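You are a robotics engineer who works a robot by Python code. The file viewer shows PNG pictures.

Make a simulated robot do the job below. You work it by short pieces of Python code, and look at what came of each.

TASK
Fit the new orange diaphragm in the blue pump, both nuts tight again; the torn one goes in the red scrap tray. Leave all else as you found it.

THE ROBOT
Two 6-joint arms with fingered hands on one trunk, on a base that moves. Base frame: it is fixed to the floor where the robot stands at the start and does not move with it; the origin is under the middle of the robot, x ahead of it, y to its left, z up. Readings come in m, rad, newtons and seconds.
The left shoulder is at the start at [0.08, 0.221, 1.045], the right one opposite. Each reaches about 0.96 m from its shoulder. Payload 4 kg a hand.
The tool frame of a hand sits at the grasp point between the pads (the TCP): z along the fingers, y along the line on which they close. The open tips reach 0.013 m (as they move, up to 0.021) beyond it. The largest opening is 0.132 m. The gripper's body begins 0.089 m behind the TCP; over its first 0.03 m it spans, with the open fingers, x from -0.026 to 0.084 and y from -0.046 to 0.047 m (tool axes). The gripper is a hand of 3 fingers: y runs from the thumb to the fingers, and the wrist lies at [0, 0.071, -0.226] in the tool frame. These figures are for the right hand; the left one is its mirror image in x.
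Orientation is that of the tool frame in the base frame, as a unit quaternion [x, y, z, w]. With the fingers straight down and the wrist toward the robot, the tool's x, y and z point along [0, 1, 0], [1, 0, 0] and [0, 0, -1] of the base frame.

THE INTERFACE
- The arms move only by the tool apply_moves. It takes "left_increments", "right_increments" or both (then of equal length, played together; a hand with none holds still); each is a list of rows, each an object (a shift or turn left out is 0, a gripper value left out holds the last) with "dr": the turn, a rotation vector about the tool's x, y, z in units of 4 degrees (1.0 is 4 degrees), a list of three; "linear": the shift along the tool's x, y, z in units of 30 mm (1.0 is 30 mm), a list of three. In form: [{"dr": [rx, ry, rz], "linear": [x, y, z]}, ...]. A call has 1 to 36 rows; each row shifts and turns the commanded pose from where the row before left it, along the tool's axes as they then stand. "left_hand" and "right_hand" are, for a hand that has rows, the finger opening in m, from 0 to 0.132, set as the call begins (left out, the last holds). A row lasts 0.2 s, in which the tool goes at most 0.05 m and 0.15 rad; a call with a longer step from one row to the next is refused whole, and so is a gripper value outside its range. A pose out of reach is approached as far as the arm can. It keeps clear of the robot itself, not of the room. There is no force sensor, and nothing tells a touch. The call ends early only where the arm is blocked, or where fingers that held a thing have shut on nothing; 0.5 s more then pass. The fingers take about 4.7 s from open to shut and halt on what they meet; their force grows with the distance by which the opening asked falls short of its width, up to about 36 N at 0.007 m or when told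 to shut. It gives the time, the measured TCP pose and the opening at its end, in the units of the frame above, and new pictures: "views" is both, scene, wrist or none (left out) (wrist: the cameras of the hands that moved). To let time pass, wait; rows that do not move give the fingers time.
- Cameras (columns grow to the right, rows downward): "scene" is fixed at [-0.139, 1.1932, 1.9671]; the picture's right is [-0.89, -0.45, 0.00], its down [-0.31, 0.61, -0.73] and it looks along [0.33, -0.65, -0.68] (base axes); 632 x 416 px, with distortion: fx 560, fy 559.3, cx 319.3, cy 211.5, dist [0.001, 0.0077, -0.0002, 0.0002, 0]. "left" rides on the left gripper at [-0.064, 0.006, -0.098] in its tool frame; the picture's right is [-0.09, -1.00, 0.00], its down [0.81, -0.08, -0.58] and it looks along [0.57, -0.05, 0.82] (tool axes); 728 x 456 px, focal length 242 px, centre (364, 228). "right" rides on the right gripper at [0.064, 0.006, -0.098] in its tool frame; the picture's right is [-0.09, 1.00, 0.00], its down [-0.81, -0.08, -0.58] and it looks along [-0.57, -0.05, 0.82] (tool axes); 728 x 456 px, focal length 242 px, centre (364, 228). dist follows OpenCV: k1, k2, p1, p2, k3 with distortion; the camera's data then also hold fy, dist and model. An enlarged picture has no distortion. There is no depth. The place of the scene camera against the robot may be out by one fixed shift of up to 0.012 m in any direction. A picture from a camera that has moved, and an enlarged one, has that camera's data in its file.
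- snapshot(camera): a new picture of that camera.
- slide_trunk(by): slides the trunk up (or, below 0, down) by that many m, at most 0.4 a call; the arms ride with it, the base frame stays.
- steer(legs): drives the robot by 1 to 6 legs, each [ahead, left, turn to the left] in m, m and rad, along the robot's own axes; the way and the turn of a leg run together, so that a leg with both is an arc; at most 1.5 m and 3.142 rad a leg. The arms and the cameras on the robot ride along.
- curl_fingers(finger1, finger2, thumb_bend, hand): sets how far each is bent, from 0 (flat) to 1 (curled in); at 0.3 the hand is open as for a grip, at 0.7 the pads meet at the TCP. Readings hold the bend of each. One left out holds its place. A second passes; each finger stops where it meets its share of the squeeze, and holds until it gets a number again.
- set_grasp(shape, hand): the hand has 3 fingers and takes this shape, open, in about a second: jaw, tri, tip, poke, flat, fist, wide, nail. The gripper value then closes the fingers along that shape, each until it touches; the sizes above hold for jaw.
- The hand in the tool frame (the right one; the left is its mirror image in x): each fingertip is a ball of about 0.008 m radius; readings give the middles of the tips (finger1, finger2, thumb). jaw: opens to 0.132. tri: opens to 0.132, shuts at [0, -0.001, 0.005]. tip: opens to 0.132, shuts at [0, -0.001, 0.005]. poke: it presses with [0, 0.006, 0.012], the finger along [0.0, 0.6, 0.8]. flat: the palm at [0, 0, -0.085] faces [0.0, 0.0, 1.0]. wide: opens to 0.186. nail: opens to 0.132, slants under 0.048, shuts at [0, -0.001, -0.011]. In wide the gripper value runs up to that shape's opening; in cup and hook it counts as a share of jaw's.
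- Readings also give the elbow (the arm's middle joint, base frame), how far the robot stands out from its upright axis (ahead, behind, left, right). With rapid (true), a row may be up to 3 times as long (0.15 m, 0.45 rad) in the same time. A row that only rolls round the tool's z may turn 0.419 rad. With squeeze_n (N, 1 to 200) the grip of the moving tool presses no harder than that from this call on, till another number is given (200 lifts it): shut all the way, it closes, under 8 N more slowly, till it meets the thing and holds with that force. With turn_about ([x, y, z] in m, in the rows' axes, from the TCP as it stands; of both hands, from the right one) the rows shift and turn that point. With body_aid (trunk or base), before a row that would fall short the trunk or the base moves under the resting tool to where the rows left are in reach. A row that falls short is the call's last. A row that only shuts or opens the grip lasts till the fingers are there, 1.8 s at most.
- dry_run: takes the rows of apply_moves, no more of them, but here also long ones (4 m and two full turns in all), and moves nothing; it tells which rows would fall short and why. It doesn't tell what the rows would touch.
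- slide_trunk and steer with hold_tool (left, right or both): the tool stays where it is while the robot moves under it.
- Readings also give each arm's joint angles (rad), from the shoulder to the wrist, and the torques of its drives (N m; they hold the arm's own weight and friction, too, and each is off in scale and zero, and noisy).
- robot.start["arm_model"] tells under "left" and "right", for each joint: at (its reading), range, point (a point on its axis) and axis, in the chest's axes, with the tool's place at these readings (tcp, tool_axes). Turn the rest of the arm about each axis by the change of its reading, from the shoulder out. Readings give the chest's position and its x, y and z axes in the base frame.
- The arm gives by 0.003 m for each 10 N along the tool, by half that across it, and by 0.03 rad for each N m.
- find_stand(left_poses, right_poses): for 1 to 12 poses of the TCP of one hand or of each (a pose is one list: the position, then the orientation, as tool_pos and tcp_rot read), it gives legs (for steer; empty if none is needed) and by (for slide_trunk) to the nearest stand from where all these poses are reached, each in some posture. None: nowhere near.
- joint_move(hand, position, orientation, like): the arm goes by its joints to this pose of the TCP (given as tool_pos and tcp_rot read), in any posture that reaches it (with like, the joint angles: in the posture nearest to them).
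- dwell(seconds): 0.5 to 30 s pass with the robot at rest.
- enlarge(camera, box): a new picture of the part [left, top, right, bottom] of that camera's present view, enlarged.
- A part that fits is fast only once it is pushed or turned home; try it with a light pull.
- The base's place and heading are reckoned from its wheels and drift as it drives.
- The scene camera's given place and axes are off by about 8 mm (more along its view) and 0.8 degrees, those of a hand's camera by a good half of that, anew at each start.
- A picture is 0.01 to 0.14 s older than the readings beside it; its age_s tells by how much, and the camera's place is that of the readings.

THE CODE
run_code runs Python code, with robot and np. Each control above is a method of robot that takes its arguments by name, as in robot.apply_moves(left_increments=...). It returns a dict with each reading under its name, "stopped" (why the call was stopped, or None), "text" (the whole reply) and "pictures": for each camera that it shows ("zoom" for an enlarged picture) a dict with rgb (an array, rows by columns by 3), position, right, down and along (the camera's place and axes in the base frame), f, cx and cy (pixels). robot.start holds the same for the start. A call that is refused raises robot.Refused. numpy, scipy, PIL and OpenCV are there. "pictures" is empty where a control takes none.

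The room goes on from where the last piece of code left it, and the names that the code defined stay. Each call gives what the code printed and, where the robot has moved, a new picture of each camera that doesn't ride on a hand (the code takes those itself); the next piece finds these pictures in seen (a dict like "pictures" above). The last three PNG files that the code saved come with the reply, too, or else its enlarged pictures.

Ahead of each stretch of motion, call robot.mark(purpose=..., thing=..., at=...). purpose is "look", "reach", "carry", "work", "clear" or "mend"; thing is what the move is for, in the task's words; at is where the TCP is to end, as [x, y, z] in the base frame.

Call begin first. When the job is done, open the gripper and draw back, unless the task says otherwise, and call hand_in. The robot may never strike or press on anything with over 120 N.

Request:
begin()

```text
The code runs in /workdir/runs/start0.
t: 0.0
left_tool_pos: [0.2834, 0.4292, 0.4996]
left_tcp_rot: [0.685, 0.685, 0.247, -0.003]
left_grip_width: 0.132
left_shape: jaw
left_bend: [0.3, 0.3, 0.3]
left_fingertips: [[-0.0116, 0.0745, 0.005], [0.0117, 0.0739, 0.0055], [-0.0006, -0.0759, 0.0042]]
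left_joint angles: [0.579, -0.405, 0.0, 2.194, -0.487, -1.89, -0.585]
left_joint torques: [0.01, 1.45, 0.09, 4.98, -0.43, 0.04, 0.02]
left_elbow: [-0.0128, 0.1601, 0.6819]
right_tool_pos: [0.2632, -0.2147, 1.1035]
right_tcp_rot: [0.707, 0.707, 0.0, -0.001]
right_grip_width: 0.1319
right_shape: jaw
right_bend: [0.3, 0.3, 0.3]
right_fingertips: [[0.0124, 0.0742, 0.0051], [-0.0127, 0.0744, 0.0048], [0.0, -0.0752, 0.0046]]
right_joint angles: [-0.023, 1.375, 0.0, 2.243, -0.016, 1.967, 0.01]
right_joint torques: [1.79, 16.81, -0.95, -3.47, 0.09, -0.5, -0.15]
right_elbow: [0.4536, -0.2131, 1.0091]
trunk travel left (down, up): [-0.297, 0.543]
robot x, y, heading: [0.0023, -0.0, -0.004]
stands out: [0.526, 0.29, 0.447, 0.294]
chest position: [0.0026, 0.0005, 1.0448]
chest axes: [[1.0, 0.0, -0.0018], [0.0, 1.0, -0.0001], [0.0018, 0.0001, 1.0]]
at 0 s; pictures: scene
```

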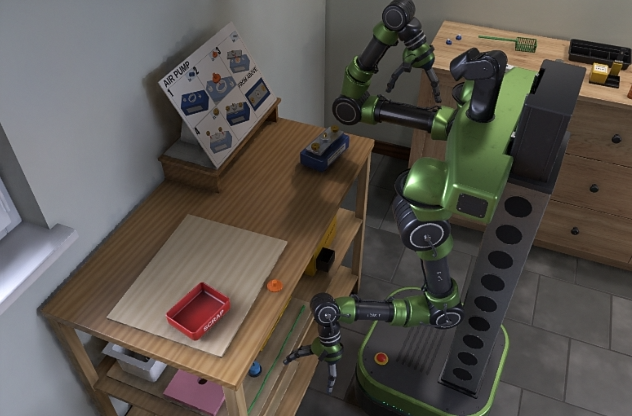

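```python
print(robot.start.keys())
print(robot.start["arm_model"])
from PIL import Image
def save(p,name): Image.fromarray(p['rgb']).save(name)
r=robot.enlarge(camera="scene",box=[150,15,290,175]); save(r['pictures']['zoom'],'a.png')
print({k:v for k,v in r['pictures']['zoom'].items() if k!='rgb'}, r['pictures']['zoom']['rgb'].shape)
r=robot.enlarge(camera="scene",box=[285,115,365,180]); save(r['pictures']['zoom'],'b.png')
r=robot.enlarge(camera="scene",box=[160,255,300,350]); save(r['pictures']['zoom'],'c.png')
```

```text
dict_keys(['stopped', 'text', 't', 'left_tool_pos', 'left_tcp_rot', 'left_grip_width', 'left_shape', 'left_bend', 'left_fingertips', 'left_joint angles', 'left_joint torques', 'left_elbow', 'right_tool_pos', 'right_tcp_rot', 'right_grip_width', 'right_shape', 'right_bend', 'right_fingertips', 'right_joint angles', 'right_joint torques', 'right_elbow', 'trunk travel left (down, up)', 'robot x, y, heading', 'stands out', 'chest position', 'chest axes', 'pictures', 'arm_model'])
{'left': {'at': [0.57858, -0.40492, 0.0, 2.19388, -0.4866, -1.89089, -0.58538], 'range': [[-1.8675, 1.8675], [-1.15192, 2.16421], [0.0, 0.0], [0.03491, 2.56563], [-2.86234, 2.86234], [-2.00713, 2.00713], [-3.00197, 3.00197]], 'point': [[0.078, 0.2207, 0.1039], [0.0781, 0.2207, 0.0003], [0.0412, 0.1965, -0.1032], [-0.0157, 0.159, -0.3595], [0.0806, 0.222, -0.3727], [0.2707, 0.3461, -0.322], [0.2464, 0.3673, -0.3842]], 'axis': [[-0.0018, -0.0001, 1.0], [0.5469, -0.8372, 0.0009], [0.0, 0.0, 0.0], [0.5469, -0.8372, 0.0009], [-0.817, -0.5339, -0.2179], [0.5689, -0.6847, -0.4556], [0.3464, -0.3029, 0.8878]], 'slides': [False, False, False, False, False, False, False], 'tcp': [0.2801, 0.4281, -0.5436], 'tool_axes': [[-0.0621, 0.937, 0.3439], [0.9397, -0.0612, 0.3365], [0.3363, 0.344,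 -0.8767]]}, 'right': {'at': [-0.02182, 1.37567, 0.0, 2.24275, -0.01518, 1.96751, 0.01082], 'range': [[-1.8675, 1.8675], [-1.15192, 2.16421], [0.0, 0.0], [0.03491, 2.56563], [-2.86234, 2.86234], [-2.00713, 2.00713], [-3.00197, 3.00197]], 'point': [[0.078, -0.2209, 0.1039], [0.0781, -0.2209, 0.0003], [0.1885, -0.2185, -0.0214], [0.4533, -0.2127, -0.0346], [0.4366, -0.2131, 0.08], [0.3296, -0.2155, 0.2865], [0.2847, -0.2155, 0.2328]], 'axis': [[0.0018, 0.0001, -1.0], [0.0218, -0.9998, -0.0001], [0.0, 0.0, 0.0], [0.0218, -0.9998, -0.0001], [-0.4603, -0.0101, 0.8877], [0.0083, -0.9999, -0.0071], [-0.6409, 0.0001, -0.7677]], 'slides': [False, False, False, False, False, False, False], 'tcp': [0.2594, -0.2154, 0.0607], 'tool_axes': [[0.0, 1.0, 0.0001], [1.0, 0.0, 0.0025], [0.0025, 0.0001, -1.0]]}}
{'position': array([-0.139 ,  1.1932,  1.9671]), 'right': array([-0.8907, -0.4547,  0.    ]), 'down': array([-0.3095,  0.6062, -0.7326]), 'along': array([ 0.3331, -0.6525, -0.6806]), 'f': 1451.2, 'cx': 573.2, 'cy': 509.5, 'age_s': 0.097} (415, 632, 3)
at 0 s; pictures: a.png, b.png, c.png
```

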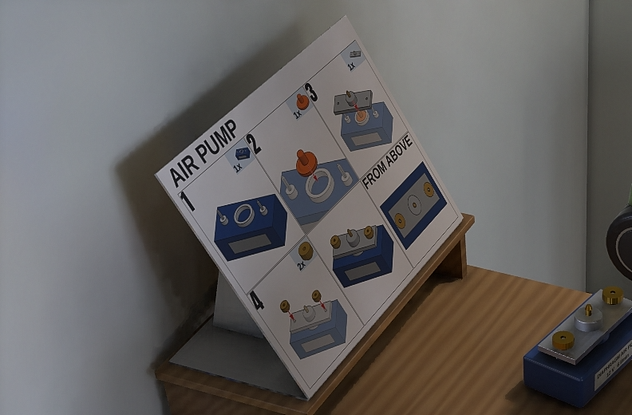

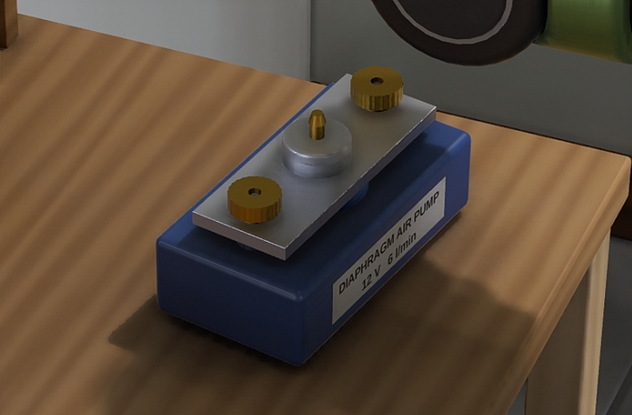

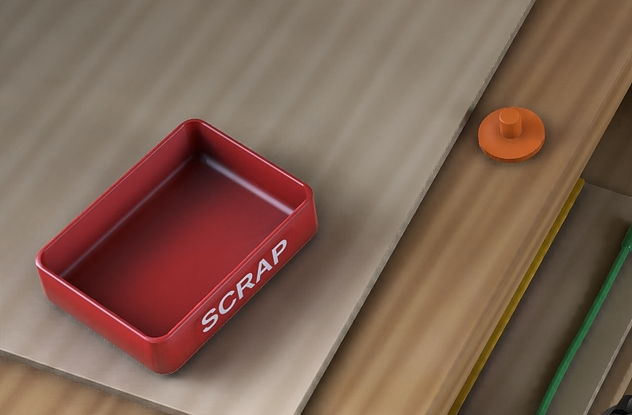

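```python
r=robot.enlarge(camera="scene",box=[170,55,250,125]); save(r['pictures']['zoom'],'a.png')
r=robot.enlarge(camera="scene",box=[190,90,280,170]); save(r['pictures']['zoom'],'b.png')
r=robot.enlarge(camera="scene",box=[205,20,280,100]); save(r['pictures']['zoom'],'c.png')
```

```text
at 0 s; pictures: a.png, b.png, c.png
```

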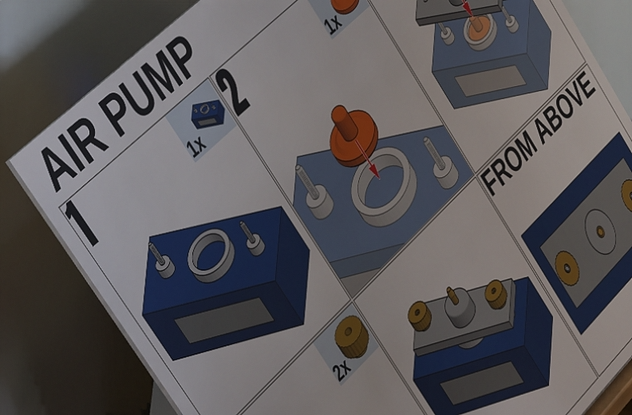

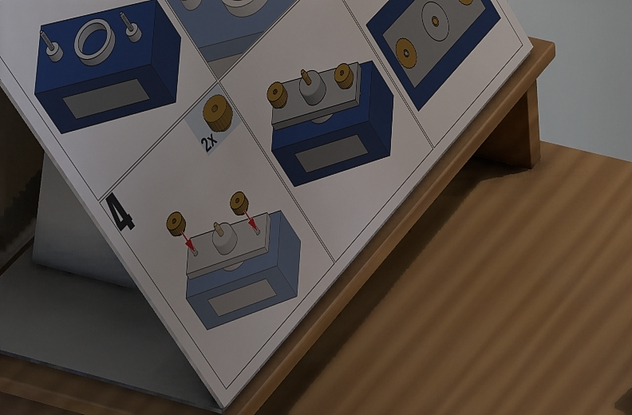

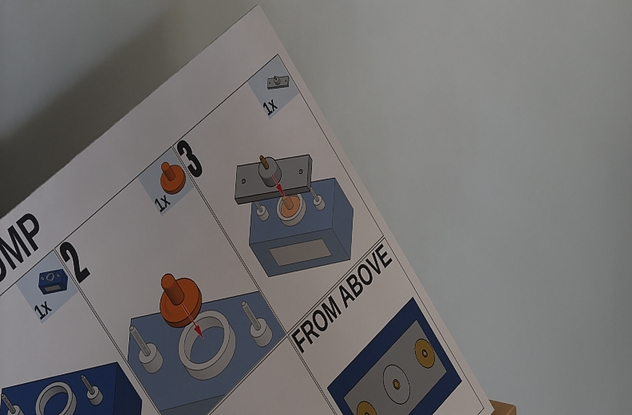

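```python
r=robot.snapshot(camera="left"); save(r['pictures']['left'],'a.png'); L0=r['pictures']['left']
r=robot.snapshot(camera="right"); save(r['pictures']['right'],'b.png'); R0=r['pictures']['right']
print({k:v for k,v in R0.items() if k!='rgb'})
r=robot.snapshot(camera="scene"); S0=r['pictures']['scene']
Image.fromarray(S0['rgb']).resize((1264,832),Image.LANCZOS).save('c.png')
print({k:v for k,v in S0.items() if k!='rgb'})
print(r['text'])
```

```text
{'position': array([ 0.2703, -0.1496,  1.2009]), 'right': array([ 0.9957, -0.0926, -0.0023]), 'down': array([-0.0744, -0.8145,  0.5754]), 'along': array([-0.0552, -0.5727, -0.8179]), 'f': 242.2, 'cx': 364.0, 'cy': 228.0, 'age_s': 0.098}
{'position': array([-0.139 ,  1.1932,  1.9671]), 'right': array([-0.8907, -0.4547,  0.    ]), 'down': array([-0.3095,  0.6062, -0.7326]), 'along': array([ 0.3331, -0.6525, -0.6806]), 'f': 560.0, 'cx': 319.3, 'cy': 211.5, 'fy': 559.3, 'dist': array([ 0.001 ,  0.0077, -0.0002,  0.0002,  0.    ]), 'model': 'radial', 'age_s': 0.097}
taken
at 0 s; pictures: a.png, b.png, c.png
```

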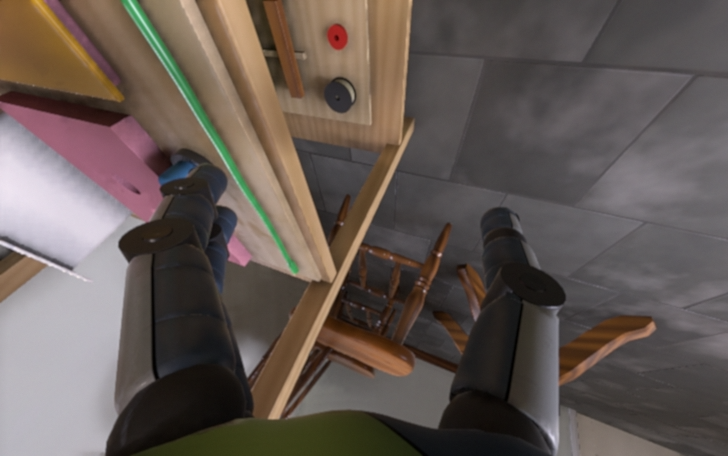

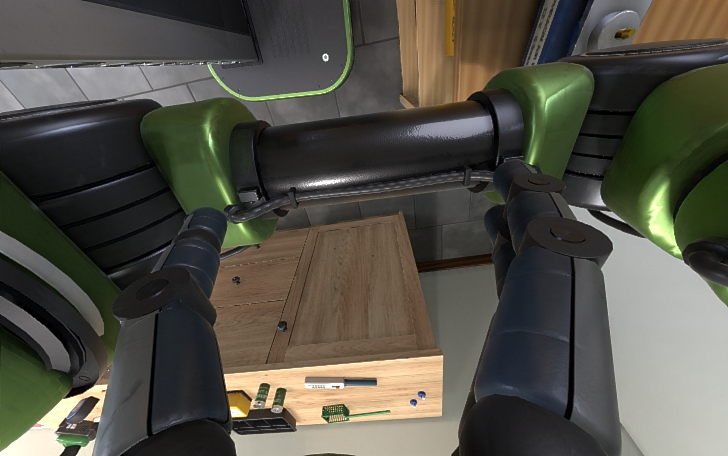

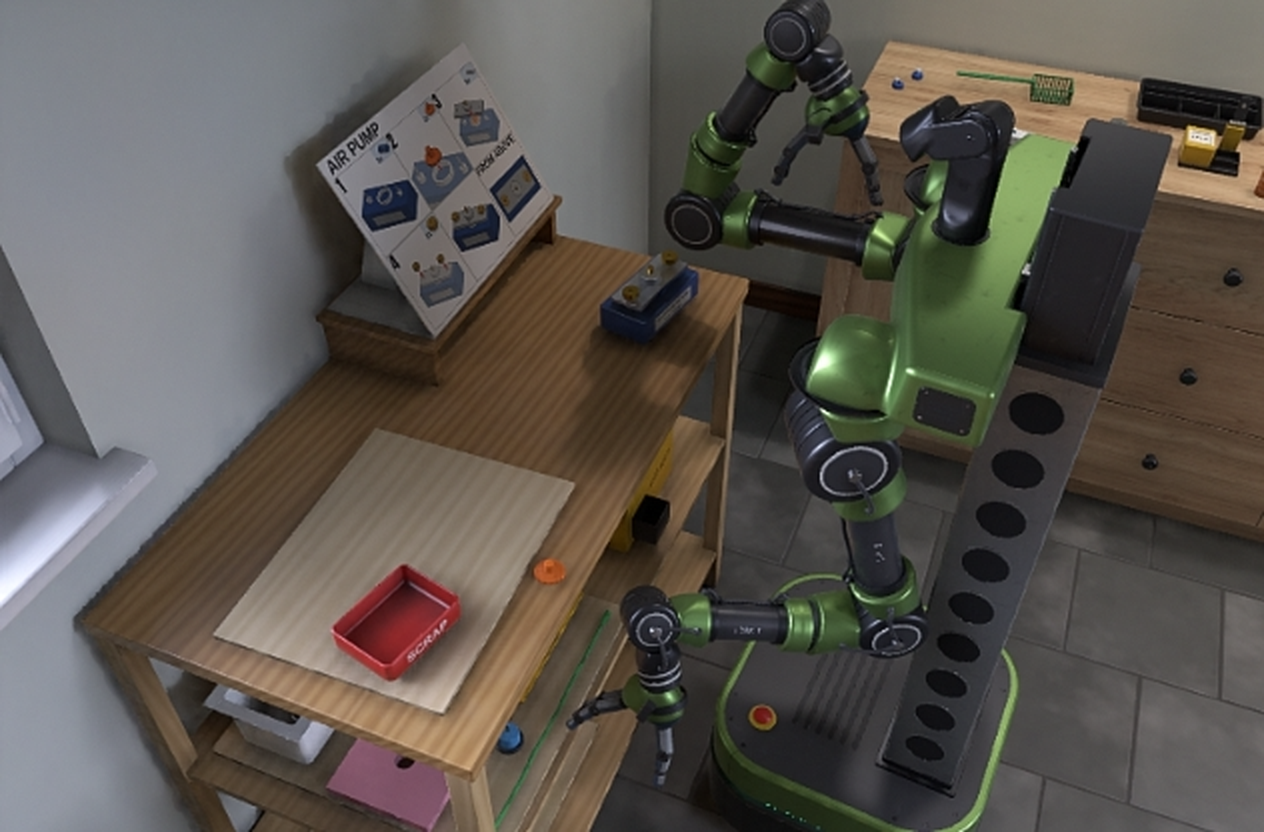

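```python
import cv2
from scipy.spatial.transform import Rotation as Rot
np.set_printoptions(precision=4,suppress=True)
def ray(p,u,v):
    x=(u-p['cx'])/p['f']; y=(v-p['cy'])/p.get('fy',p['f'])
    d=np.array(p['along'])+x*np.array(p['right'])+y*np.array(p['down'])
    return np.array(p['position']),d/np.linalg.norm(d)
def onz(p,u,v,z):
    o,d=ray(p,u,v); return o+d*(z-o[2])/d[2]
def proj(p,X):
    d=np.array(X)-p['position']; zc=d@p['along']
    return np.array([p['cx']+p['f']*(d@p['right'])/zc,p['cy']+p.get('fy',p['f'])*(d@p['down'])/zc])
def tri(*obs):
    A=np.zeros((3,3));b=np.zeros(3)
    for p,u,v in obs:
        o,d=ray(p,u,v);M=np.eye(3)-np.outer(d,d);A+=M;b+=M@o
    X=np.linalg.solve(A,b)
    return X,[float(np.linalg.norm(np.cross(X-ray(p,u,v)[0],ray(p,u,v)[1]))) for p,u,v in obs]
def zoom(cam,box,name=None):
    p=robot.enlarge(camera=cam,box=[int(round(b)) for b in box])['pictures']['zoom']
    if name: save(p,name)
    return p
zr=zoom('right',[500,0,680,110],'a.png')
zs=zoom('scene',[275,110,380,180],'b.png')
zr2=zoom('right',[370,0,550,120],'c.png')
```

```text
at 0 s; pictures: a.png, b.png, c.png
```

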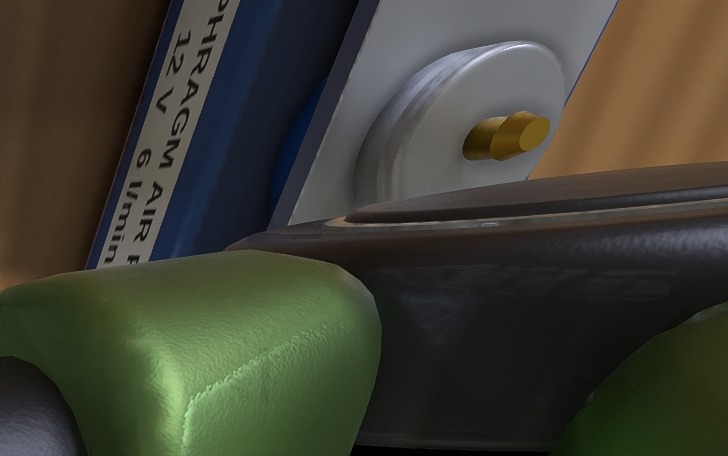

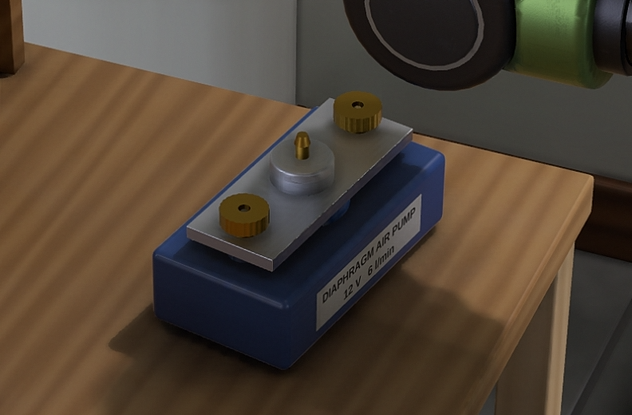

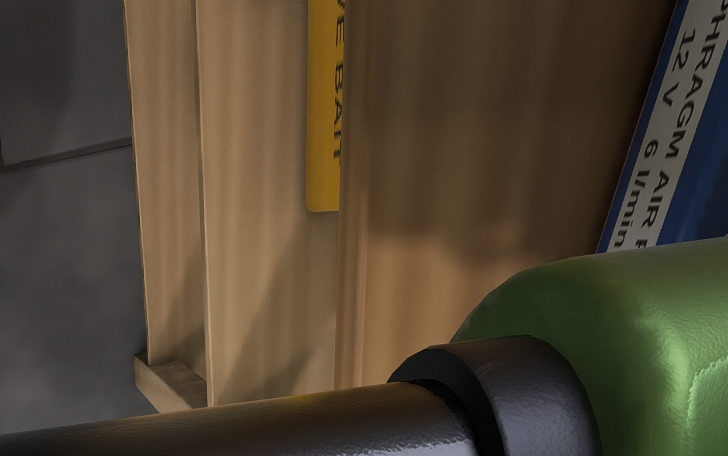

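```python
X,e=tri((zr,535,133),(zs,302.5,134.5)); print(X,e)
# vertical edges
def vert(p,u1,v1,z1,u2,v2):
    A=onz(p,u1,v1,z1); o,d=ray(p,u2,v2)
    t=((A-o)[:2]@d[:2])/(d[:2]@d[:2]); return A,o+t*d
print('spigot base',vert(zs,302.5,134.5,X[2],302.5,157))
for zt in [0.72,0.74,0.76,0.78]:
    print(zt,[onz(S0,u/2,v/2,zt) for u,v in [(748,281),(471,772),(78,619),(549,571),(400,625),(573,483),(377,430)]], onz(zs,285,370,zt))
```

```text
[ 0.5238 -0.1546  0.9151] [0.005385583073305002, 0.005385583073304582]
spigot base (array([ 0.5301, -0.1599,  0.9151]), array([ 0.53  , -0.1599,  0.9001]))
0.72 [array([ 0.4667, -0.4492,  0.72  ]), array([0.3683, 0.6509, 0.72  ]), array([0.9782, 0.7019, 0.72  ]), array([0.4439, 0.3336, 0.72  ]), array([0.5774, 0.5087, 0.72  ]), array([0.4997, 0.1653, 0.72  ]), array([0.8424, 0.2058, 0.72  ])] [ 0.5545 -0.1883  0.72  ]
0.74 [array([ 0.457 , -0.4229,  0.74  ]), array([0.3601, 0.6596, 0.74  ]), array([0.9603, 0.7098, 0.74  ]), array([0.4345, 0.3474, 0.74  ]), array([0.5659, 0.5197, 0.74  ]), array([0.4894, 0.1818, 0.74  ]), array([0.8267, 0.2216, 0.74  ])] [ 0.5433 -0.1662  0.74  ]
0.76 [array([ 0.4473, -0.3965,  0.76  ]), array([0.352 , 0.6683, 0.76  ]), array([0.9424, 0.7177, 0.76  ]), array([0.4252, 0.3612, 0.76  ]), array([0.5544, 0.5307, 0.76  ]), array([0.4792, 0.1983, 0.76  ]), array([0.8109, 0.2375, 0.76  ])] [ 0.5322 -0.144   0.76  ]
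0.78 [array([ 0.4376, -0.3702,  0.78  ]), array([0.3439, 0.677 , 0.78  ]), array([0.9244, 0.7255, 0.78  ]), array([0.4158, 0.375 , 0.78  ]), array([0.5429, 0.5417, 0.78  ]), array([0.4689, 0.2148, 0.78  ]), array([0.7952, 0.2533, 0.78  ])] [ 0.5211 -0.1219  0.78  ]
at 0 s; pictures: none, as the robot has not moved
```

```python
from scipy.optimize import minimize_scalar, least_squares
C=onz(zs,302.5,134.5,0.915)
def symz(p,a,b,C):
    r=minimize_scalar(lambda z:np.linalg.norm(((onz(p,*a,z)+onz(p,*b,z))/2-C)[:2]),bounds=(0.6,1.0),method='bounded')
    return r.x,r.fun,onz(p,*a,r.x),onz(p,*b,r.x)
print('body',symz(zs,(153,250),(446,151),C))
print('cover',symz(zs,(188,227),(413,128),C),symz(zs,(272,260),(329,98),C))
print('nuts',symz(zs,(244,207),(358,103),C))
zb=symz(zs,(153,250),(446,151),C)[0]
print(vert(zs,288,305,zb,286,371))
zc=symz(zs,(188,227),(413,128),C)[0]
print(vert(zs,272,260,zc,272,271))
zn=symz(zs,(244,207),(358,103),C)[0]
print('nut dia',np.linalg.norm(onz(zs,219,207,zn)-onz(zs,269,207,zn)),vert(zs,245,222,zn,245,237))
print('dome dia',np.linalg.norm(onz(zs,269,159,.9)-onz(zs,335,159,.9)))
```

```text
body (np.float64(0.871155261721028), np.float64(0.00015191794588633508), array([ 0.582 , -0.0812,  0.8712]), array([ 0.4781, -0.239 ,  0.8712]))
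cover (np.float64(0.8868185876108104), np.float64(0.0002562794735168848), array([ 0.5646, -0.0899,  0.8868]), array([ 0.4953, -0.2304,  0.8868])) (np.float64(0.886843045495775), np.float64(0.00042479885133155565), array([ 0.5103, -0.0842,  0.8868]), array([ 0.5508, -0.2354,  0.8868]))
nuts (np.float64(0.9020294507356796), np.float64(0.0001134697699208745), array([ 0.5362, -0.1016,  0.902 ]), array([ 0.5244, -0.2184,  0.902 ]))
(array([ 0.494 , -0.0711,  0.8712]), array([ 0.4948, -0.0707,  0.8257]))
(array([ 0.5104, -0.0842,  0.8868]), array([ 0.5104, -0.0843,  0.8794]))
nut dia 0.027047305032889973 (array([ 0.5295, -0.0898,  0.902 ]), array([ 0.5295, -0.0897,  0.892 ]))
dome dia 0.03642092133055078
at 0 s; pictures: none, as the robot has not moved
```

```python
AM=robot.start['arm_model']
def fk(side,q,pts=False):
    m=AM[side]; R=np.eye(3); t=np.zeros(3); P=[]
    for i in range(7):
        a=np.array(m['axis'][i]); p=np.array(m['point'][i])
        P.append(R@p+t)
        if np.linalg.norm(a)<.5: continue
        Ri=Rot.from_rotvec(a/np.linalg.norm(a)*(q[i]-m['at'][i])).as_matrix()
        t=R@(p-Ri@p)+t; R=R@Ri
    Rt=R@np.array(m['tool_axes']).T; pt=R@np.array(m['tcp'])+t
    return (pt,Rt,np.array(P)) if pts else (pt,Rt)
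print(fk('left',robot.start['left_joint angles']),Rot.from_quat(robot.start['left_tcp_rot']).as_matrix())
IDX=[0,1,3,4,5,6]
def ik(side,p,R,q0,chest):
    lo=np.array(AM[side]['range'])[IDX,0];hi=np.array(AM[side]['range'])[IDX,1]
    def full(x):
        q=np.zeros(7);q[IDX]=x;return q
    def f(x):
        pt,Rt=fk(side,full(x)); return np.r_[pt+chest-p,0.3*Rot.from_matrix(Rt@R.T).as_rotvec()]
    s=least_squares(f,np.clip(np.array(q0)[IDX],lo+1e-4,hi-1e-4),bounds=(lo,hi))
    return full(s.x),np.linalg.norm(s.fun)
RD=np.array([[0,1,0],[1,0,0],[0,0,-1.]]).T
def Rdown(yaw): return Rot.from_euler('z',yaw,degrees=True).as_matrix()@RD
for up in [0.1,0.25,0.4,0.5]:
    ch=np.array([0.0026,0,1.045+up]); print('up',up)
    for sg in (1,-1):
        q=np.array([0,0.3,0,1.5,0,-1,0.])
        for y in range(0,181,30):
            q,e=ik('right',np.array([0.53,-0.1,0.9]),Rdown(180+sg*y) ,q if y else [0,0.3,0,1.5,0,-1,sg*2.9],ch)
            print(180+sg*y,q.round(2),round(e,4))
```

```text
(array([ 0.2801,  0.4284, -0.5435]), array([[-0.0627,  0.9395,  0.3366],
       [ 0.9366, -0.0611,  0.345 ],
       [ 0.3448,  0.337 , -0.8762]])) [[-0.061   0.9404  0.3345]
 [ 0.9375 -0.061   0.3427]
 [ 0.3427  0.3345 -0.8779]]
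up 0.1
180 [-0.32  0.51  0.    2.21 -0.3  -2.01  3.  ] 0.087
210 [-0.22  0.5   0.    2.19  0.22 -2.01  3.  ] 0.0
240 [-0.14  0.5   0.    2.12  0.61 -2.01  2.68] 0.02
270 [-0.1   0.48  0.    2.02  0.91 -2.01  2.35] 0.0677
300 [-0.13  0.46  0.    1.94  1.05 -2.01  2.  ] 0.141
330 [-0.2   0.38  0.    1.92  0.97 -2.01  1.55] 0.2276
360 [-0.29  0.15  0.    2.01  0.39 -2.01  0.61] 0.2971
180 [-0.31  0.5   0.    2.19 -0.22 -2.01 -2.99] 0.0
150 [-0.39  0.5   0.    2.12 -0.62 -2.01 -2.68] 0.0202
120 [-0.42  0.49  0.    2.02 -0.91 -2.01 -2.35] 0.0681
90 [-0.4   0.46  0.    1.94 -1.05 -2.01 -2.  ] 0.1415
60 [-0.32  0.38  0.    1.91 -0.97 -2.01 -1.55] 0.2281
30 [-0.24  0.15  0.    2.01 -0.38 -2.01 -0.61] 0.2973
0 [-0.29  0.15  0.    2.01  0.39 -2.01  0.61] 0.2971
up 0.25
180 [-0.15  0.17  0.    2.09  0.04 -1.55  3.  ] 0.1033
210 [-0.22  0.2   0.    2.07  0.2  -1.59  2.91] 0.0
240 [-0.14  0.24  0.    2.    0.54 -1.74  2.47] 0.0
270 [-0.11  0.32  0.    1.89  0.77 -1.98  2.09] 0.0
300 [-0.16  0.31  0.    1.77  0.8  -2.01  1.67] 0.0736
330 [-0.23  0.28  0.    1.68  0.64 -2.01  1.17] 0.1535
360 [-0.27  0.24  0.    1.61  0.26 -2.01  0.45] 0.2081
180 [-0.31  0.2   0.    2.07 -0.2  -1.59 -2.91] 0.0
150 [-0.38  0.24  0.    2.   -0.54 -1.74 -2.47] 0.0
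120 [-0.42  0.32  0.    1.89 -0.77 -1.98 -2.08] 0.0
90 [-0.37  0.31  0.    1.77 -0.8  -2.01 -1.67] 0.0741
60 [-0.29  0.28  0.    1.68 -0.64 -2.01 -1.17] 0.1539
30 [-0.25  0.24  0.    1.6  -0.26 -2.01 -0.44] 0.2082
0 [-0.27  0.24  0.    1.61  0.26 -2.01  0.45] 0.2081
up 0.4
180 [-0.1   0.01  0.    1.79  0.17 -1.08  3.  ] 0.0913
210 [-0.22  0.05  0.    1.78  0.21 -1.17  2.82] 0.0
240 [-0.14  0.11  0.    1.72  0.54 -1.38  2.26] 0.0
270 [-0.11  0.19  0.    1.6   0.7  -1.68  1.8 ] 0.0
300 [-0.12  0.29  0.    1.47  0.7  -1.97  1.38] 0.0
330 [-0.2   0.37  0.    1.24  0.51 -2.01  0.9 ] 0.0596
360 [-0.23  0.91  0.    0.26  0.16 -2.01  0.23] 0.0779
180 [-0.31  0.05  0.    1.78 -0.21 -1.17 -2.82] 0.0
150 [-0.38  0.11  0.    1.72 -0.54 -1.38 -2.25] 0.0
120 [-0.42  0.2   0.    1.6  -0.7  -1.68 -1.8 ] 0.0
90 [-0.4   0.29  0.    1.47 -0.7  -1.98 -1.38] 0.0
60 [-0.33  0.38  0.    1.24 -0.51 -2.01 -0.9 ] 0.0598
30 [-0.3   0.92  0.    0.26 -0.16 -2.01 -0.23] 0.0778
0 [-0.23  1.02  0.    0.03  0.15 -1.9   0.21] 0.0757
up 0.5
180 [-0.11  0.02  0.    1.49  0.2  -0.79  3.  ] 0.0805
210 [-0.22  0.05  0.    1.49  0.25 -0.89  2.74] 0.0
240 [-0.14  0.11  0.    1.43  0.59 -1.13  2.09] 0.0
270 [-0.11  0.2   0.    1.3   0.7  -1.45  1.61] 0.0
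300 [-0.12  0.31  0.    1.15  0.64 -1.74  1.19] 0.0
330 [-0.17  0.41  0.    1.    0.46 -1.95  0.74] 0.0
360 [-0.23  0.51  0.    0.82  0.16 -2.01  0.25] 0.0098
180 [-0.31  0.05  0.    1.49 -0.26 -0.89 -2.74] 0.0
150 [-0.38  0.11  0.    1.42 -0.59 -1.13 -2.09] 0.0
120 [-0.42  0.2   0.    1.3  -0.7  -1.45 -1.61] 0.0
90 [-0.4   0.32  0.    1.14 -0.64 -1.74 -1.19] 0.0
60 [-0.36  0.41  0.    0.99 -0.45 -1.95 -0.74] 0.0
30 [-0.3   0.51  0.    0.82 -0.16 -2.01 -0.25] 0.0098
0 [-0.23  0.51  0.    0.82  0.16 -2.01  0.25] 0.0098
at 0 s; pictures: none, as the robot has not moved
```

```python
for up in [0.50,0.52,0.54]:
    ch=np.array([0.0026,0,1.045+up]); print('up',up)
    for P in ([0.533,-0.099,0.9],[0.521,-0.216,0.9],[0.521,-0.216,0.915]):
        q=np.array([-0.2,0.05,0,1.5,0.25,-.9,2.7]); out=[]
        for y in range(-180,200,10):
            q,e=ik('right',np.array(P),Rdown(y),q,ch); out.append((y,e,q[5],q[3]))
        ok=[o[0] for o in out if o[1]<1e-4]; print(P,ok[0],ok[-1],[ (o[0],round(o[1],3)) for o in out if o[1]>1e-4 and ok[0]<o[0]<ok[-1]],min(o[2] for o in out),min(o[3] for o in out))
    for P in ([0.527,-0.157,0.885],[0.396,0.405,0.835],[0.52,0.565,0.85]):
        ok=[]
        for y in range(-180,180,15):
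            best=min((ik('left',np.array(P),Rdown(y),[0,0.3,0,1.2,0,-1.2,s],ch) for s in (-2.5,0,2.5)),key=lambda a:a[1])
            if best[1]<1e-4: ok.append((y,round(best[0][3],1),round(best[0][6],1)))
        print('left',P,[tuple(map(float,o)) for o in ok])
```

```text
up 0.5
[0.533, -0.099, 0.9] -150 190 [(-10, np.float64(0.003)), (0, np.float64(0.008)), (10, np.float64(0.01)), (20, np.float64(0.01)), (30, np.float64(0.008)), (40, np.float64(0.004))] -2.0071299999999996 0.7729135260152596
[0.521, -0.216, 0.9] -170 170 [(-40, np.float64(0.002)), (-30, np.float64(0.013)), (-20, np.float64(0.021)), (-10, np.float64(0.025)), (0, np.float64(0.026)), (10, np.float64(0.025)), (20, np.float64(0.021)), (30, np.float64(0.014)), (40, np.float64(0.003))] -2.0071299999999996 0.8522154708678917
[0.521, -0.216, 0.915] -170 170 [(-40, np.float64(0.013)), (-30, np.float64(0.025)), (-20, np.float64(0.033)), (-10, np.float64(0.037)), (0, np.float64(0.039)), (10, np.float64(0.038)), (20, np.float64(0.034)), (30, np.float64(0.027)), (40, np.float64(0.015))] -2.0071299999999996 0.8257561375503621
left [0.527, -0.157, 0.885] [(-180.0, 0.8, 1.1), (-165.0, 0.7, -1.8), (-150.0, 0.5, -1.5), (75.0, 0.6, 1.6), (90.0, 0.8, 1.9), (105.0, 0.9, 2.2), (120.0, 0.9, 2.6), (135.0, 0.9, 3.0), (150.0, 0.9, -2.8), (165.0, 0.9, -2.4)]
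left [0.396, 0.405, 0.835] [(-180.0, 1.5, 2.2), (-165.0, 1.5, 2.6), (-135.0, 1.5, -2.7), (-120.0, 1.5, -2.3), (-105.0, 1.5, -1.9), (-90.0, 1.4, -1.7), (-75.0, 1.4, -1.5), (-60.0, 1.3, -1.3), (-45.0, 1.3, -1.1), (-30.0, 1.2, -0.9), (-15.0, 1.2, -0.7), (0.0, 1.1, -0.5), (15.0, 1.1, -0.2), (30.0, 1.1, -0.0), (45.0, 1.1, 0.2), (60.0, 1.1, 0.5), (75.0, 1.2, -2.5), (90.0, 1.2, 0.9), (105.0, 1.3, 1.1), (120.0, 1.3, 1.3), (135.0, 1.4, 1.5), (150.0, 1.4, 1.7), (165.0, 1.5, 1.9)]
left [0.52, 0.565, 0.85] [(-180.0, 0.8, 2.0), (-165.0, 0.9, 2.4), (-150.0, 0.9, 2.9), (-135.0, 0.9, -2.9), (-120.0, 0.9, -2.4), (-105.0, 0.8, -2.1), (-90.0, 0.7, -1.8), (-75.0, 0.5, -1.5), (150.0, 0.5, 1.5), (165.0, 0.7, 1.7)]
up 0.52
[0.533, -0.099, 0.9] -160 190 [] -1.972738802490541 0.7449718850944071
[0.521, -0.216, 0.9] -170 170 [(-20, np.float64(0.004)), (-10, np.float64(0.008)), (0, np.float64(0.009)), (10, np.float64(0.008)), (20, np.float64(0.004))] -2.0071299999999996 0.8725441893051118
[0.521, -0.216, 0.915] -170 170 [(-30, np.float64(0.009)), (-20, np.float64(0.016)), (-10, np.float64(0.021)), (0, np.float64(0.022)), (10, np.float64(0.021)), (20, np.float64(0.017)), (30, np.float64(0.01))] -2.0071299999999996 0.8584719101351176
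left [0.527, -0.157, 0.885] [(-180.0, 0.7, 1.2), (-165.0, 0.5, -1.7), (75.0, 0.1, -1.8), (90.0, 0.6, 1.8), (105.0, 0.7, 2.1), (120.0, 0.8, 2.5), (135.0, 0.8, 3.0), (150.0, 0.8, -2.8), (165.0, 0.8, -2.3)]
left [0.396, 0.405, 0.835] [(-180.0, 1.4, 2.2), (-165.0, 1.5, 2.6), (-135.0, 1.5, -2.6), (-120.0, 1.4, -2.2), (-105.0, 1.4, -1.9), (-90.0, 1.4, -1.7), (-75.0, 1.3, -1.4), (-60.0, 1.2, -1.2), (-45.0, 1.2, -1.1), (-30.0, 1.1, -0.9), (-15.0, 1.1, -0.7), (0.0, 1.0, -0.4), (15.0, 1.0, -0.2), (30.0, 1.0, -0.0), (45.0, 1.0, 0.2), (60.0, 1.0, -2.7), (75.0, 1.1, -2.5), (90.0, 1.1, -2.3), (105.0, 1.2, -2.1), (120.0, 1.2, 1.2), (135.0, 1.3, 1.4), (150.0, 1.4, 1.6), (165.0, 1.4, 1.9)]
left [0.52, 0.565, 0.85] [(-180.0, 0.7, 1.9), (-165.0, 0.7, 2.3), (-150.0, 0.8, 2.8), (-135.0, 0.8, -2.9), (-120.0, 0.8, -2.4), (-105.0, 0.7, -2.0), (-90.0, 0.5, -1.6), (165.0, 0.5, 1.6)]
up 0.54
[0.533, -0.099, 0.9] -160 190 [] -1.8681753371622571 0.5868594964262117
[0.521, -0.216, 0.9] -170 170 [] -1.9684985143266196 0.8253137156553453
[0.521, -0.216, 0.915] -170 170 [(-10, np.float64(0.004)), (0, np.float64(0.005)), (10, np.float64(0.004)), (20, np.float64(0.0))] -2.0071299999999996 0.8760860873438147
left [0.527, -0.157, 0.885] [(-180.0, 0.5, -1.9), (90.0, 0.3, 1.6), (105.0, 0.6, 2.0), (120.0, 0.7, 2.4), (135.0, 0.7, 3.0), (150.0, 0.7, -2.8), (165.0, 0.6, -2.3)]
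left [0.396, 0.405, 0.835] [(-180.0, 1.4, 2.1), (-165.0, 1.4, 2.6), (-135.0, 1.4, -2.6), (-120.0, 1.4, -2.2), (-105.0, 1.3, -1.9), (-90.0, 1.3, -1.6), (-75.0, 1.2, -1.4), (-60.0, 1.2, -1.2), (-45.0, 1.1, 2.1), (-30.0, 1.0, -0.8), (-15.0, 1.0, -0.6), (0.0, 0.9, -0.4), (15.0, 0.9, -0.2), (30.0, 0.9, -0.0), (45.0, 0.9, 0.2), (60.0, 0.9, 0.4), (75.0, 1.0, 0.6), (90.0, 1.0, -2.3), (105.0, 1.1, 1.0), (120.0, 1.1, 1.2), (135.0, 1.2, 1.4), (150.0, 1.3, 1.6), (165.0, 1.3, 1.8)]
left [0.52, 0.565, 0.85] [(-180.0, 0.4, 1.8), (-165.0, 0.6, 2.2), (-150.0, 0.6, 2.8), (-135.0, 0.6, -2.8), (-120.0, 0.6, -2.3), (-105.0, 0.4, -1.8)]
at 0 s; pictures: none, as the robot has not moved
```

```python
ST=dict(robot.start)
def upd(r):
    for k,v in r.items():
        if k not in('pictures',): ST[k]=v
    return r
def pose(side): return np.array(ST[side+'_tool_pos']),Rot.from_quat(ST[side+'_tcp_rot']).as_matrix()
def rows_from(p0,R0,poses):
    rows=[]
    for p,R in poses:
        rows.append({'linear':(R0.T@(np.array(p)-p0)/0.03).tolist(),'dr':(Rot.from_matrix(R0.T@R).as_rotvec()/np.radians(4)).tolist()})
        p0=np.array(p,float);R0=R
    return rows
def seg(p0,R0,p1,R1,step=0.04,astep=0.14,n=None):
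    p1=np.array(p1,float); rv=Rot.from_matrix(R0.T@R1).as_rotvec()
    n=n or max(1,int(np.ceil(np.linalg.norm(p1-p0)/step)),int(np.ceil(np.linalg.norm(rv)/astep)))
    return [(p0+(p1-p0)*i/n,R0@Rot.from_rotvec(rv*i/n).as_matrix()) for i in range(1,n+1)]
def yaw_of(R): return np.degrees(np.arctan2(R[1,1],R[0,1]))
def show(side):
    p,R=pose(side)
    print(side,'t',ST.get('t'),'stop',ST.get('stopped'),'p',p,'yaw %.1f'%yaw_of(R),'z',R[:,2],'w',ST[side+'_grip_width'])
    print('   tips',ST[side+'_fingertips'],'q',ST[side+'_joint angles'],'tau',ST[side+'_joint torques'])
def play(side,poses,hand=None,start=None,dry=False,**kw):
    p0,R0=start or pose(side)
    rows=rows_from(p0,R0,poses)
    a={side+'_increments':rows}
    if dry: return robot.dry_run(**a)['text']
    if hand is not None: a[side+'_hand']=hand
    r=upd(robot.apply_moves(**a,**kw)); show(side); return r
p,R=pose('left'); tgt=p+[-0.05,0,0]
ps=seg(p,R,tgt,R,n=4)
print(play('left',ps,dry=True))
robot.mark(purpose="clear",thing="left hand out from under the table edge",at=tgt.tolist())
r=play('left',ps,hand=0.05)
print(r['text'])
```

```text
left hand would fall short: row 1, 2, 3, 4 (row 1: the arm would meet the robot's body; short by 0.007 m and 0.0 rad; the last pose is in reach with the trunk moved by 0.2 m; with body_aid the robot looks for a place from which the rows are in reach)
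left fingertips at the last pose, as now bent (base frame): [[0.303, 0.414, 0.516], [0.302, 0.437, 0.525], [0.162, 0.434, 0.472]]
left t 1.0 stop None p [0.2755 0.4281 0.5002] yaw -3.7 z [ 0.3305  0.3442 -0.8788] w 0.0801
   tips [[-0.0119, 0.0465, 0.0047], [0.0121, 0.0469, 0.0055], [-0.0009, -0.0487, 0.0051]] q [0.59, -0.417, 0.0, 2.203, -0.487, -1.883, -0.595] tau [0.32, 0.7, 0.19, 5.03, -0.41, 0.06, -0.02]
t: 1.0
left_tool_pos: [0.2755, 0.4281, 0.5002]
left_tcp_rot: [0.685, 0.685, 0.246, -0.005]
left_grip_width: 0.0801
left_shape: jaw
left_bend: [0.46, 0.46, 0.45]
left_fingertips: [[-0.0119, 0.0465, 0.0047], [0.0121, 0.0469, 0.0055], [-0.0009, -0.0487, 0.0051]]
left_joint angles: [0.59, -0.417, 0.0, 2.203, -0.487, -1.883, -0.595]
left_joint torques: [0.32, 0.7, 0.19, 5.03, -0.41, 0.06, -0.02]
left_elbow: [-0.0204, 0.1548, 0.6847]
left hand out of reach, approached as far as the arm can: row 1 (row 1: the arm would meet the robot's body; short by 0.007 m and 0.0 rad)
right_tool_pos: [0.2632, -0.2146, 1.1037]
right_tcp_rot: [0.707, 0.707, 0.0, -0.001]
right_grip_width: 0.1319
right_shape: jaw
right_bend: [0.3, 0.3, 0.3]
right_fingertips: [[0.0124, 0.0742, 0.0051], [-0.0127, 0.0744, 0.0048], [0.0, -0.0752, 0.0046]]
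right_joint angles: [-0.023, 1.375, 0.0, 2.241, -0.016, 1.967, 0.012]
right_joint torques: [1.29, 17.36, -1.54, -3.52, 0.09, -0.5, -0.1]
right_elbow: [0.4545, -0.2133, 1.0074]
left joints allow a turn about the tool's z of: [0.0, -0.698]
trunk travel left (down, up): [-0.297, 0.543]
robot x, y, heading: [0.0023, -0.0, -0.004]
stands out: [0.526, 0.29, 0.449, 0.294]
chest position: [0.0025, 0.0005, 1.0448]
chest axes: [[1.0, 0.0, -0.0018], [0.0, 1.0, -0.0001], [0.0018, 0.0001, 1.0]]
at 1 s; pictures: scene
```

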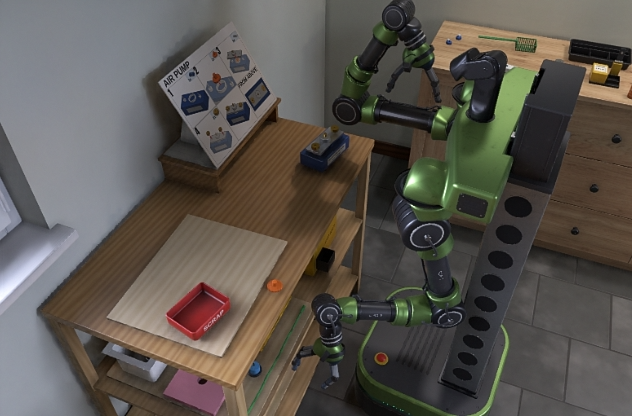

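```python
print([onz(zr2,u,v,0.823) for u,v in [(345,5),(336,385)]])
ze=zoom('scene',[215,270,365,400],'a.png')
print([onz(S0,u/2,v/2,0.823) for u,v in [(748,281),(471,772),(78,619),(549,573),(400,635),(573,483),(377,430),(444,712)]])
r=robot.snapshot(camera='left'); L1=r['pictures']['left']; save(L1,'b.png'); print(r.keys())
print(fk('left',ST['left_joint angles'],True)[2]+ST['chest position'])
# table leg foot/ shelf corner in left cam
o,d=ray(L0,265,415); print(o,d, o+d*(0.68-o[1])/d[1])
o,d=ray(L0,282,415); print(o+d*(0.68-o[1])/d[1])
```

```text
[array([ 0.3785, -0.1065,  0.823 ]), array([ 0.3878, -0.2106,  0.823 ])]
[array([ 0.4167, -0.3136,  0.823 ]), array([0.3264, 0.6957, 0.823 ]), array([0.8859, 0.7425, 0.823 ]), array([0.394 , 0.4075, 0.823 ]), array([0.5091, 0.5778, 0.823 ]), array([0.4469, 0.2502, 0.823 ]), array([0.7613, 0.2873, 0.823 ]), array([0.3975, 0.6449, 0.823 ])]
dict_keys(['stopped', 'text', 'taken', 'pictures'])
[[ 0.0805  0.2212  1.1487]
 [ 0.0806  0.2212  1.0451]
 [ 0.0429  0.1959  0.9421]
 [-0.0161  0.156   0.6867]
 [ 0.0794  0.2201  0.6731]
 [ 0.2682  0.3464  0.7232]
 [ 0.2439  0.3676  0.661 ]]
[0.2588 0.3341 0.565 ] [0.2461 0.9579 0.1479] [0.3477 0.68   0.6184]
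[0.33   0.68   0.6115]
at 2 s; pictures: a.png, b.png
```

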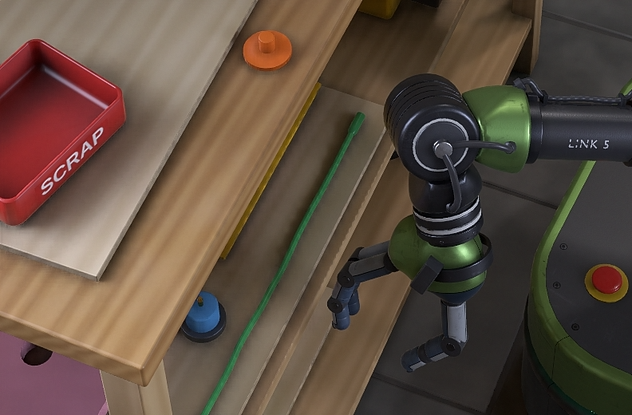

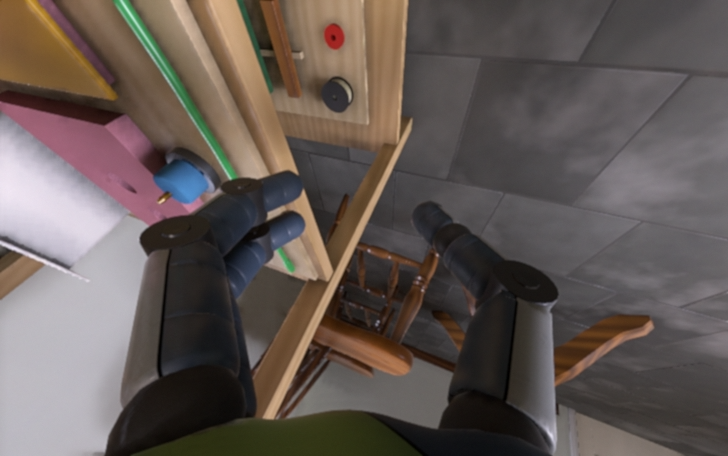

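```python
p,R=pose('left')
for tgt in ([0.23,0.49,0.53],[0.225,0.51,0.55],[0.22,0.54,0.58]):
    print(tgt,play('left',seg(p,R,tgt,R,step=0.025),dry=True))
    q,e=ik('left',np.array(tgt),R,ST['left_joint angles'],np.array(ST['chest position'])); print(q,e,fk('left',q,True)[2][3])
```

```text
[0.23, 0.49, 0.53] every row is in reach
left fingertips at the last pose, as now bent (base frame): [[0.266, 0.478, 0.533], [0.264, 0.501, 0.541], [0.2, 0.494, 0.515]]
[ 0.9247 -0.3782  0.      2.2609 -0.4998 -1.8175 -0.9404] 2.3529597364520078e-12 [ 0.0167  0.1383 -0.3623]
[0.225, 0.51, 0.55] every row is in reach
left fingertips at the last pose, as now bent (base frame): [[0.261, 0.498, 0.553], [0.259, 0.521, 0.561], [0.195, 0.513, 0.535]]
[ 0.9894 -0.3246  0.      2.282  -0.5018 -1.8539 -1.0329] 1.6337265540416728e-09 [ 0.0329  0.1508 -0.3673]
[0.22, 0.54, 0.58] every row is in reach
left fingertips at the last pose, as now bent (base frame): [[0.256, 0.528, 0.583], [0.254, 0.551, 0.591], [0.19, 0.543, 0.565]]
[ 1.0657 -0.2284  0.      2.2976 -0.5065 -1.9185 -1.1532] 4.333434344984343e-10 [ 0.0556  0.1787 -0.3736]
at 2 s; pictures: scene
```

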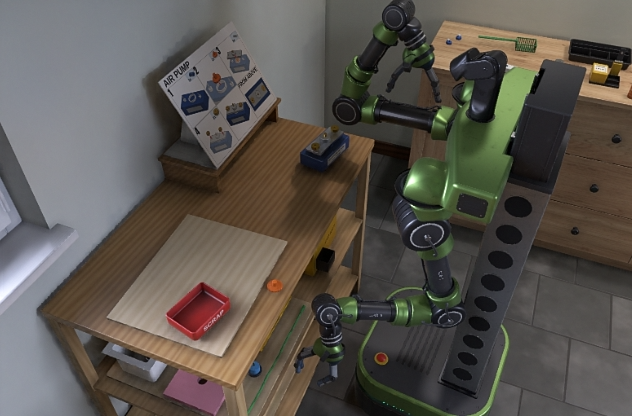

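```python
p,R=pose('left'); tgt=[0.23,0.49,0.53]
robot.mark(purpose="clear",thing="left hand out from under the table edge",at=tgt)
r=play('left',seg(p,R,tgt,R,step=0.025))
if np.linalg.norm(pose('left')[0]-tgt)<0.01:
    robot.mark(purpose="reach",thing="first nut of the pump",at=[0.263,-0.215,1.64])
    r=upd(robot.slide_trunk(by=0.4)); print(r['stopped'],r['trunk travel left (down, up)'])
    if not r['stopped']:
        r=upd(robot.slide_trunk(by=round(r['trunk travel left (down, up)'][1]-0.004,3))); print(r['text'])
save(robot.snapshot(camera='left')['pictures']['left'],'a.png')
```

```text
left t 2.3 stop None p [0.272  0.4339 0.5023] yaw -3.7 z [ 0.3305  0.3442 -0.8788] w 0.0488
   tips [[-0.0115, 0.0322, 0.0047], [0.0118, 0.0322, 0.0052], [-0.0001, -0.0344, 0.0034]] q [0.625, -0.419, 0.0, 2.211, -0.49, -1.873, -0.63] tau [0.08, 0.78, 0.19, 4.89, -0.49, -0.02, 0.06]
at 2 s; pictures: scene, a.png
```

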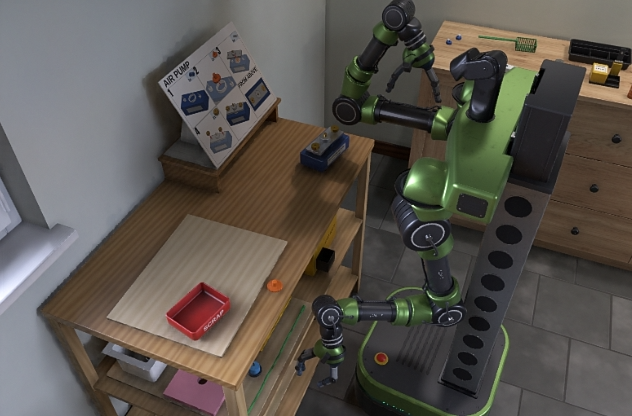

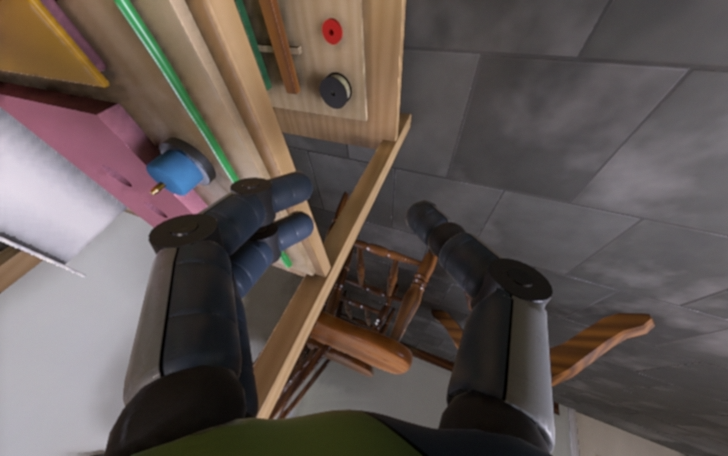

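```python
print(r['text'])
p,R=pose('left')
for tgt in ([0.235,0.53,0.57],[0.24,0.54,0.58]):
    ps=seg(p,R,tgt,R,step=0.025)
    print(tgt,play('left',ps,dry=True))
    for pp,_ in [(p,R)]+ps:
        q,e=ik('left',np.array(pp),R,ST['left_joint angles'],np.array(ST['chest position'])); print(q,round(e,4),fk('left',q,True)[2][3])
```

```text
t: 2.3
left_tool_pos: [0.272, 0.4339, 0.5023]
left_tcp_rot: [0.685, 0.685, 0.246, -0.005]
left_grip_width: 0.0488
left_shape: jaw
left_bend: [0.55, 0.55, 0.55]
left_fingertips: [[-0.0115, 0.0322, 0.0047], [0.0118, 0.0322, 0.0052], [-0.0001, -0.0344, 0.0034]]
left_joint angles: [0.625, -0.419, 0.0, 2.211, -0.49, -1.873, -0.63]
left_joint torques: [0.08, 0.78, 0.19, 4.89, -0.49, -0.02, 0.06]
left_elbow: [-0.0175, 0.1533, 0.6891]
left hand out of reach, approached as far as the arm can: row 1 (row 1: the arm would meet the robot's body; short by 0.013 m and 0.0 rad)
right_tool_pos: [0.2632, -0.2146, 1.1037]
right_tcp_rot: [0.707, 0.707, 0.0, -0.001]
right_grip_width: 0.1319
right_shape: jaw
right_bend: [0.3, 0.3, 0.3]
right_fingertips: [[0.0124, 0.0742, 0.0051], [-0.0127, 0.0744, 0.0048], [0.0, -0.0752, 0.0046]]
right_joint angles: [-0.023, 1.375, 0.0, 2.241, -0.016, 1.967, 0.01]
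right_joint torques: [1.44, 16.8, -1.11, -3.39, 0.04, -0.56, -0.11]
right_elbow: [0.4545, -0.2133, 1.0074]
left joints allow a turn about the tool's z of: [0.0, -0.524]
trunk travel left (down, up): [-0.297, 0.543]
robot x, y, heading: [0.0023, -0.0, -0.004]
stands out: [0.526, 0.29, 0.456, 0.294]
chest position: [0.0025, 0.0005, 1.0448]
chest axes: [[1.0, 0.0, -0.0018], [0.0, 1.0, -0.0001], [0.0018, 0.0001, 1.0]]
[0.235, 0.53, 0.57] every row is in reach
left fingertips at the last pose, as now bent (base frame): [[0.267, 0.518, 0.572], [0.266, 0.541, 0.581], [0.204, 0.533, 0.555]]
[ 0.6206 -0.4177  0.      2.2058 -0.4935 -1.8754 -0.6257] 0.0 [-0.0168  0.1524 -0.358 ]
[ 0.7071 -0.395   0.      2.2304 -0.5033 -1.8768 -0.7267] 0.0 [-0.0043  0.1497 -0.3606]
[ 0.7886 -0.3656  0.      2.25   -0.5094 -1.8817 -0.8234] 0.0 [ 0.0093  0.1508 -0.3636]
[ 0.8645 -0.3298  0.      2.2645 -0.5126 -1.8905 -0.9149] 0.0 [ 0.0233  0.1556 -0.3669]
[ 0.9347 -0.2884  0.      2.2738 -0.5135 -1.9028 -1.0009] 0.0 [ 0.0371  0.1642 -0.3701]
[ 0.9991 -0.242   0.      2.2778 -0.5128 -1.9181 -1.081 ] 0.0 [ 0.0501  0.1761 -0.3729]
[0.24, 0.54, 0.58] every row is in reach
left fingertips at the last pose, as now bent (base frame): [[0.272, 0.528, 0.583], [0.271, 0.55, 0.591], [0.209, 0.543, 0.566]]
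[ 0.6206 -0.4177  0.      2.2058 -0.4935 -1.8754 -0.6257] 0.0 [-0.0168  0.1524 -0.358 ]
[ 0.6962 -0.3936  0.      2.2276 -0.503  -1.8807 -0.7164] 0.0 [-0.0047  0.151  -0.3607]
[ 0.7672 -0.364   0.      2.2453 -0.5097 -1.889  -0.8032] 0.0 [ 0.0082  0.1526 -0.3638]
[ 0.8334 -0.3293  0.      2.2588 -0.5142 -1.9003 -0.8855] 0.0 [ 0.0214  0.1575 -0.3669]
[ 0.8948 -0.29    0.      2.2679 -0.5169 -1.9143 -0.9632] 0.0 [ 0.0345  0.1654 -0.37  ]
[ 0.9513 -0.2467  0.      2.2725 -0.5184 -1.9306 -1.0361] 0.0 [ 0.047   0.1761 -0.3727]
[ 1.0033 -0.1998  0.      2.2728 -0.519  -1.9486 -1.1041] 0.0 [ 0.0588  0.1893 -0.3748]
at 2 s; pictures: scene
```

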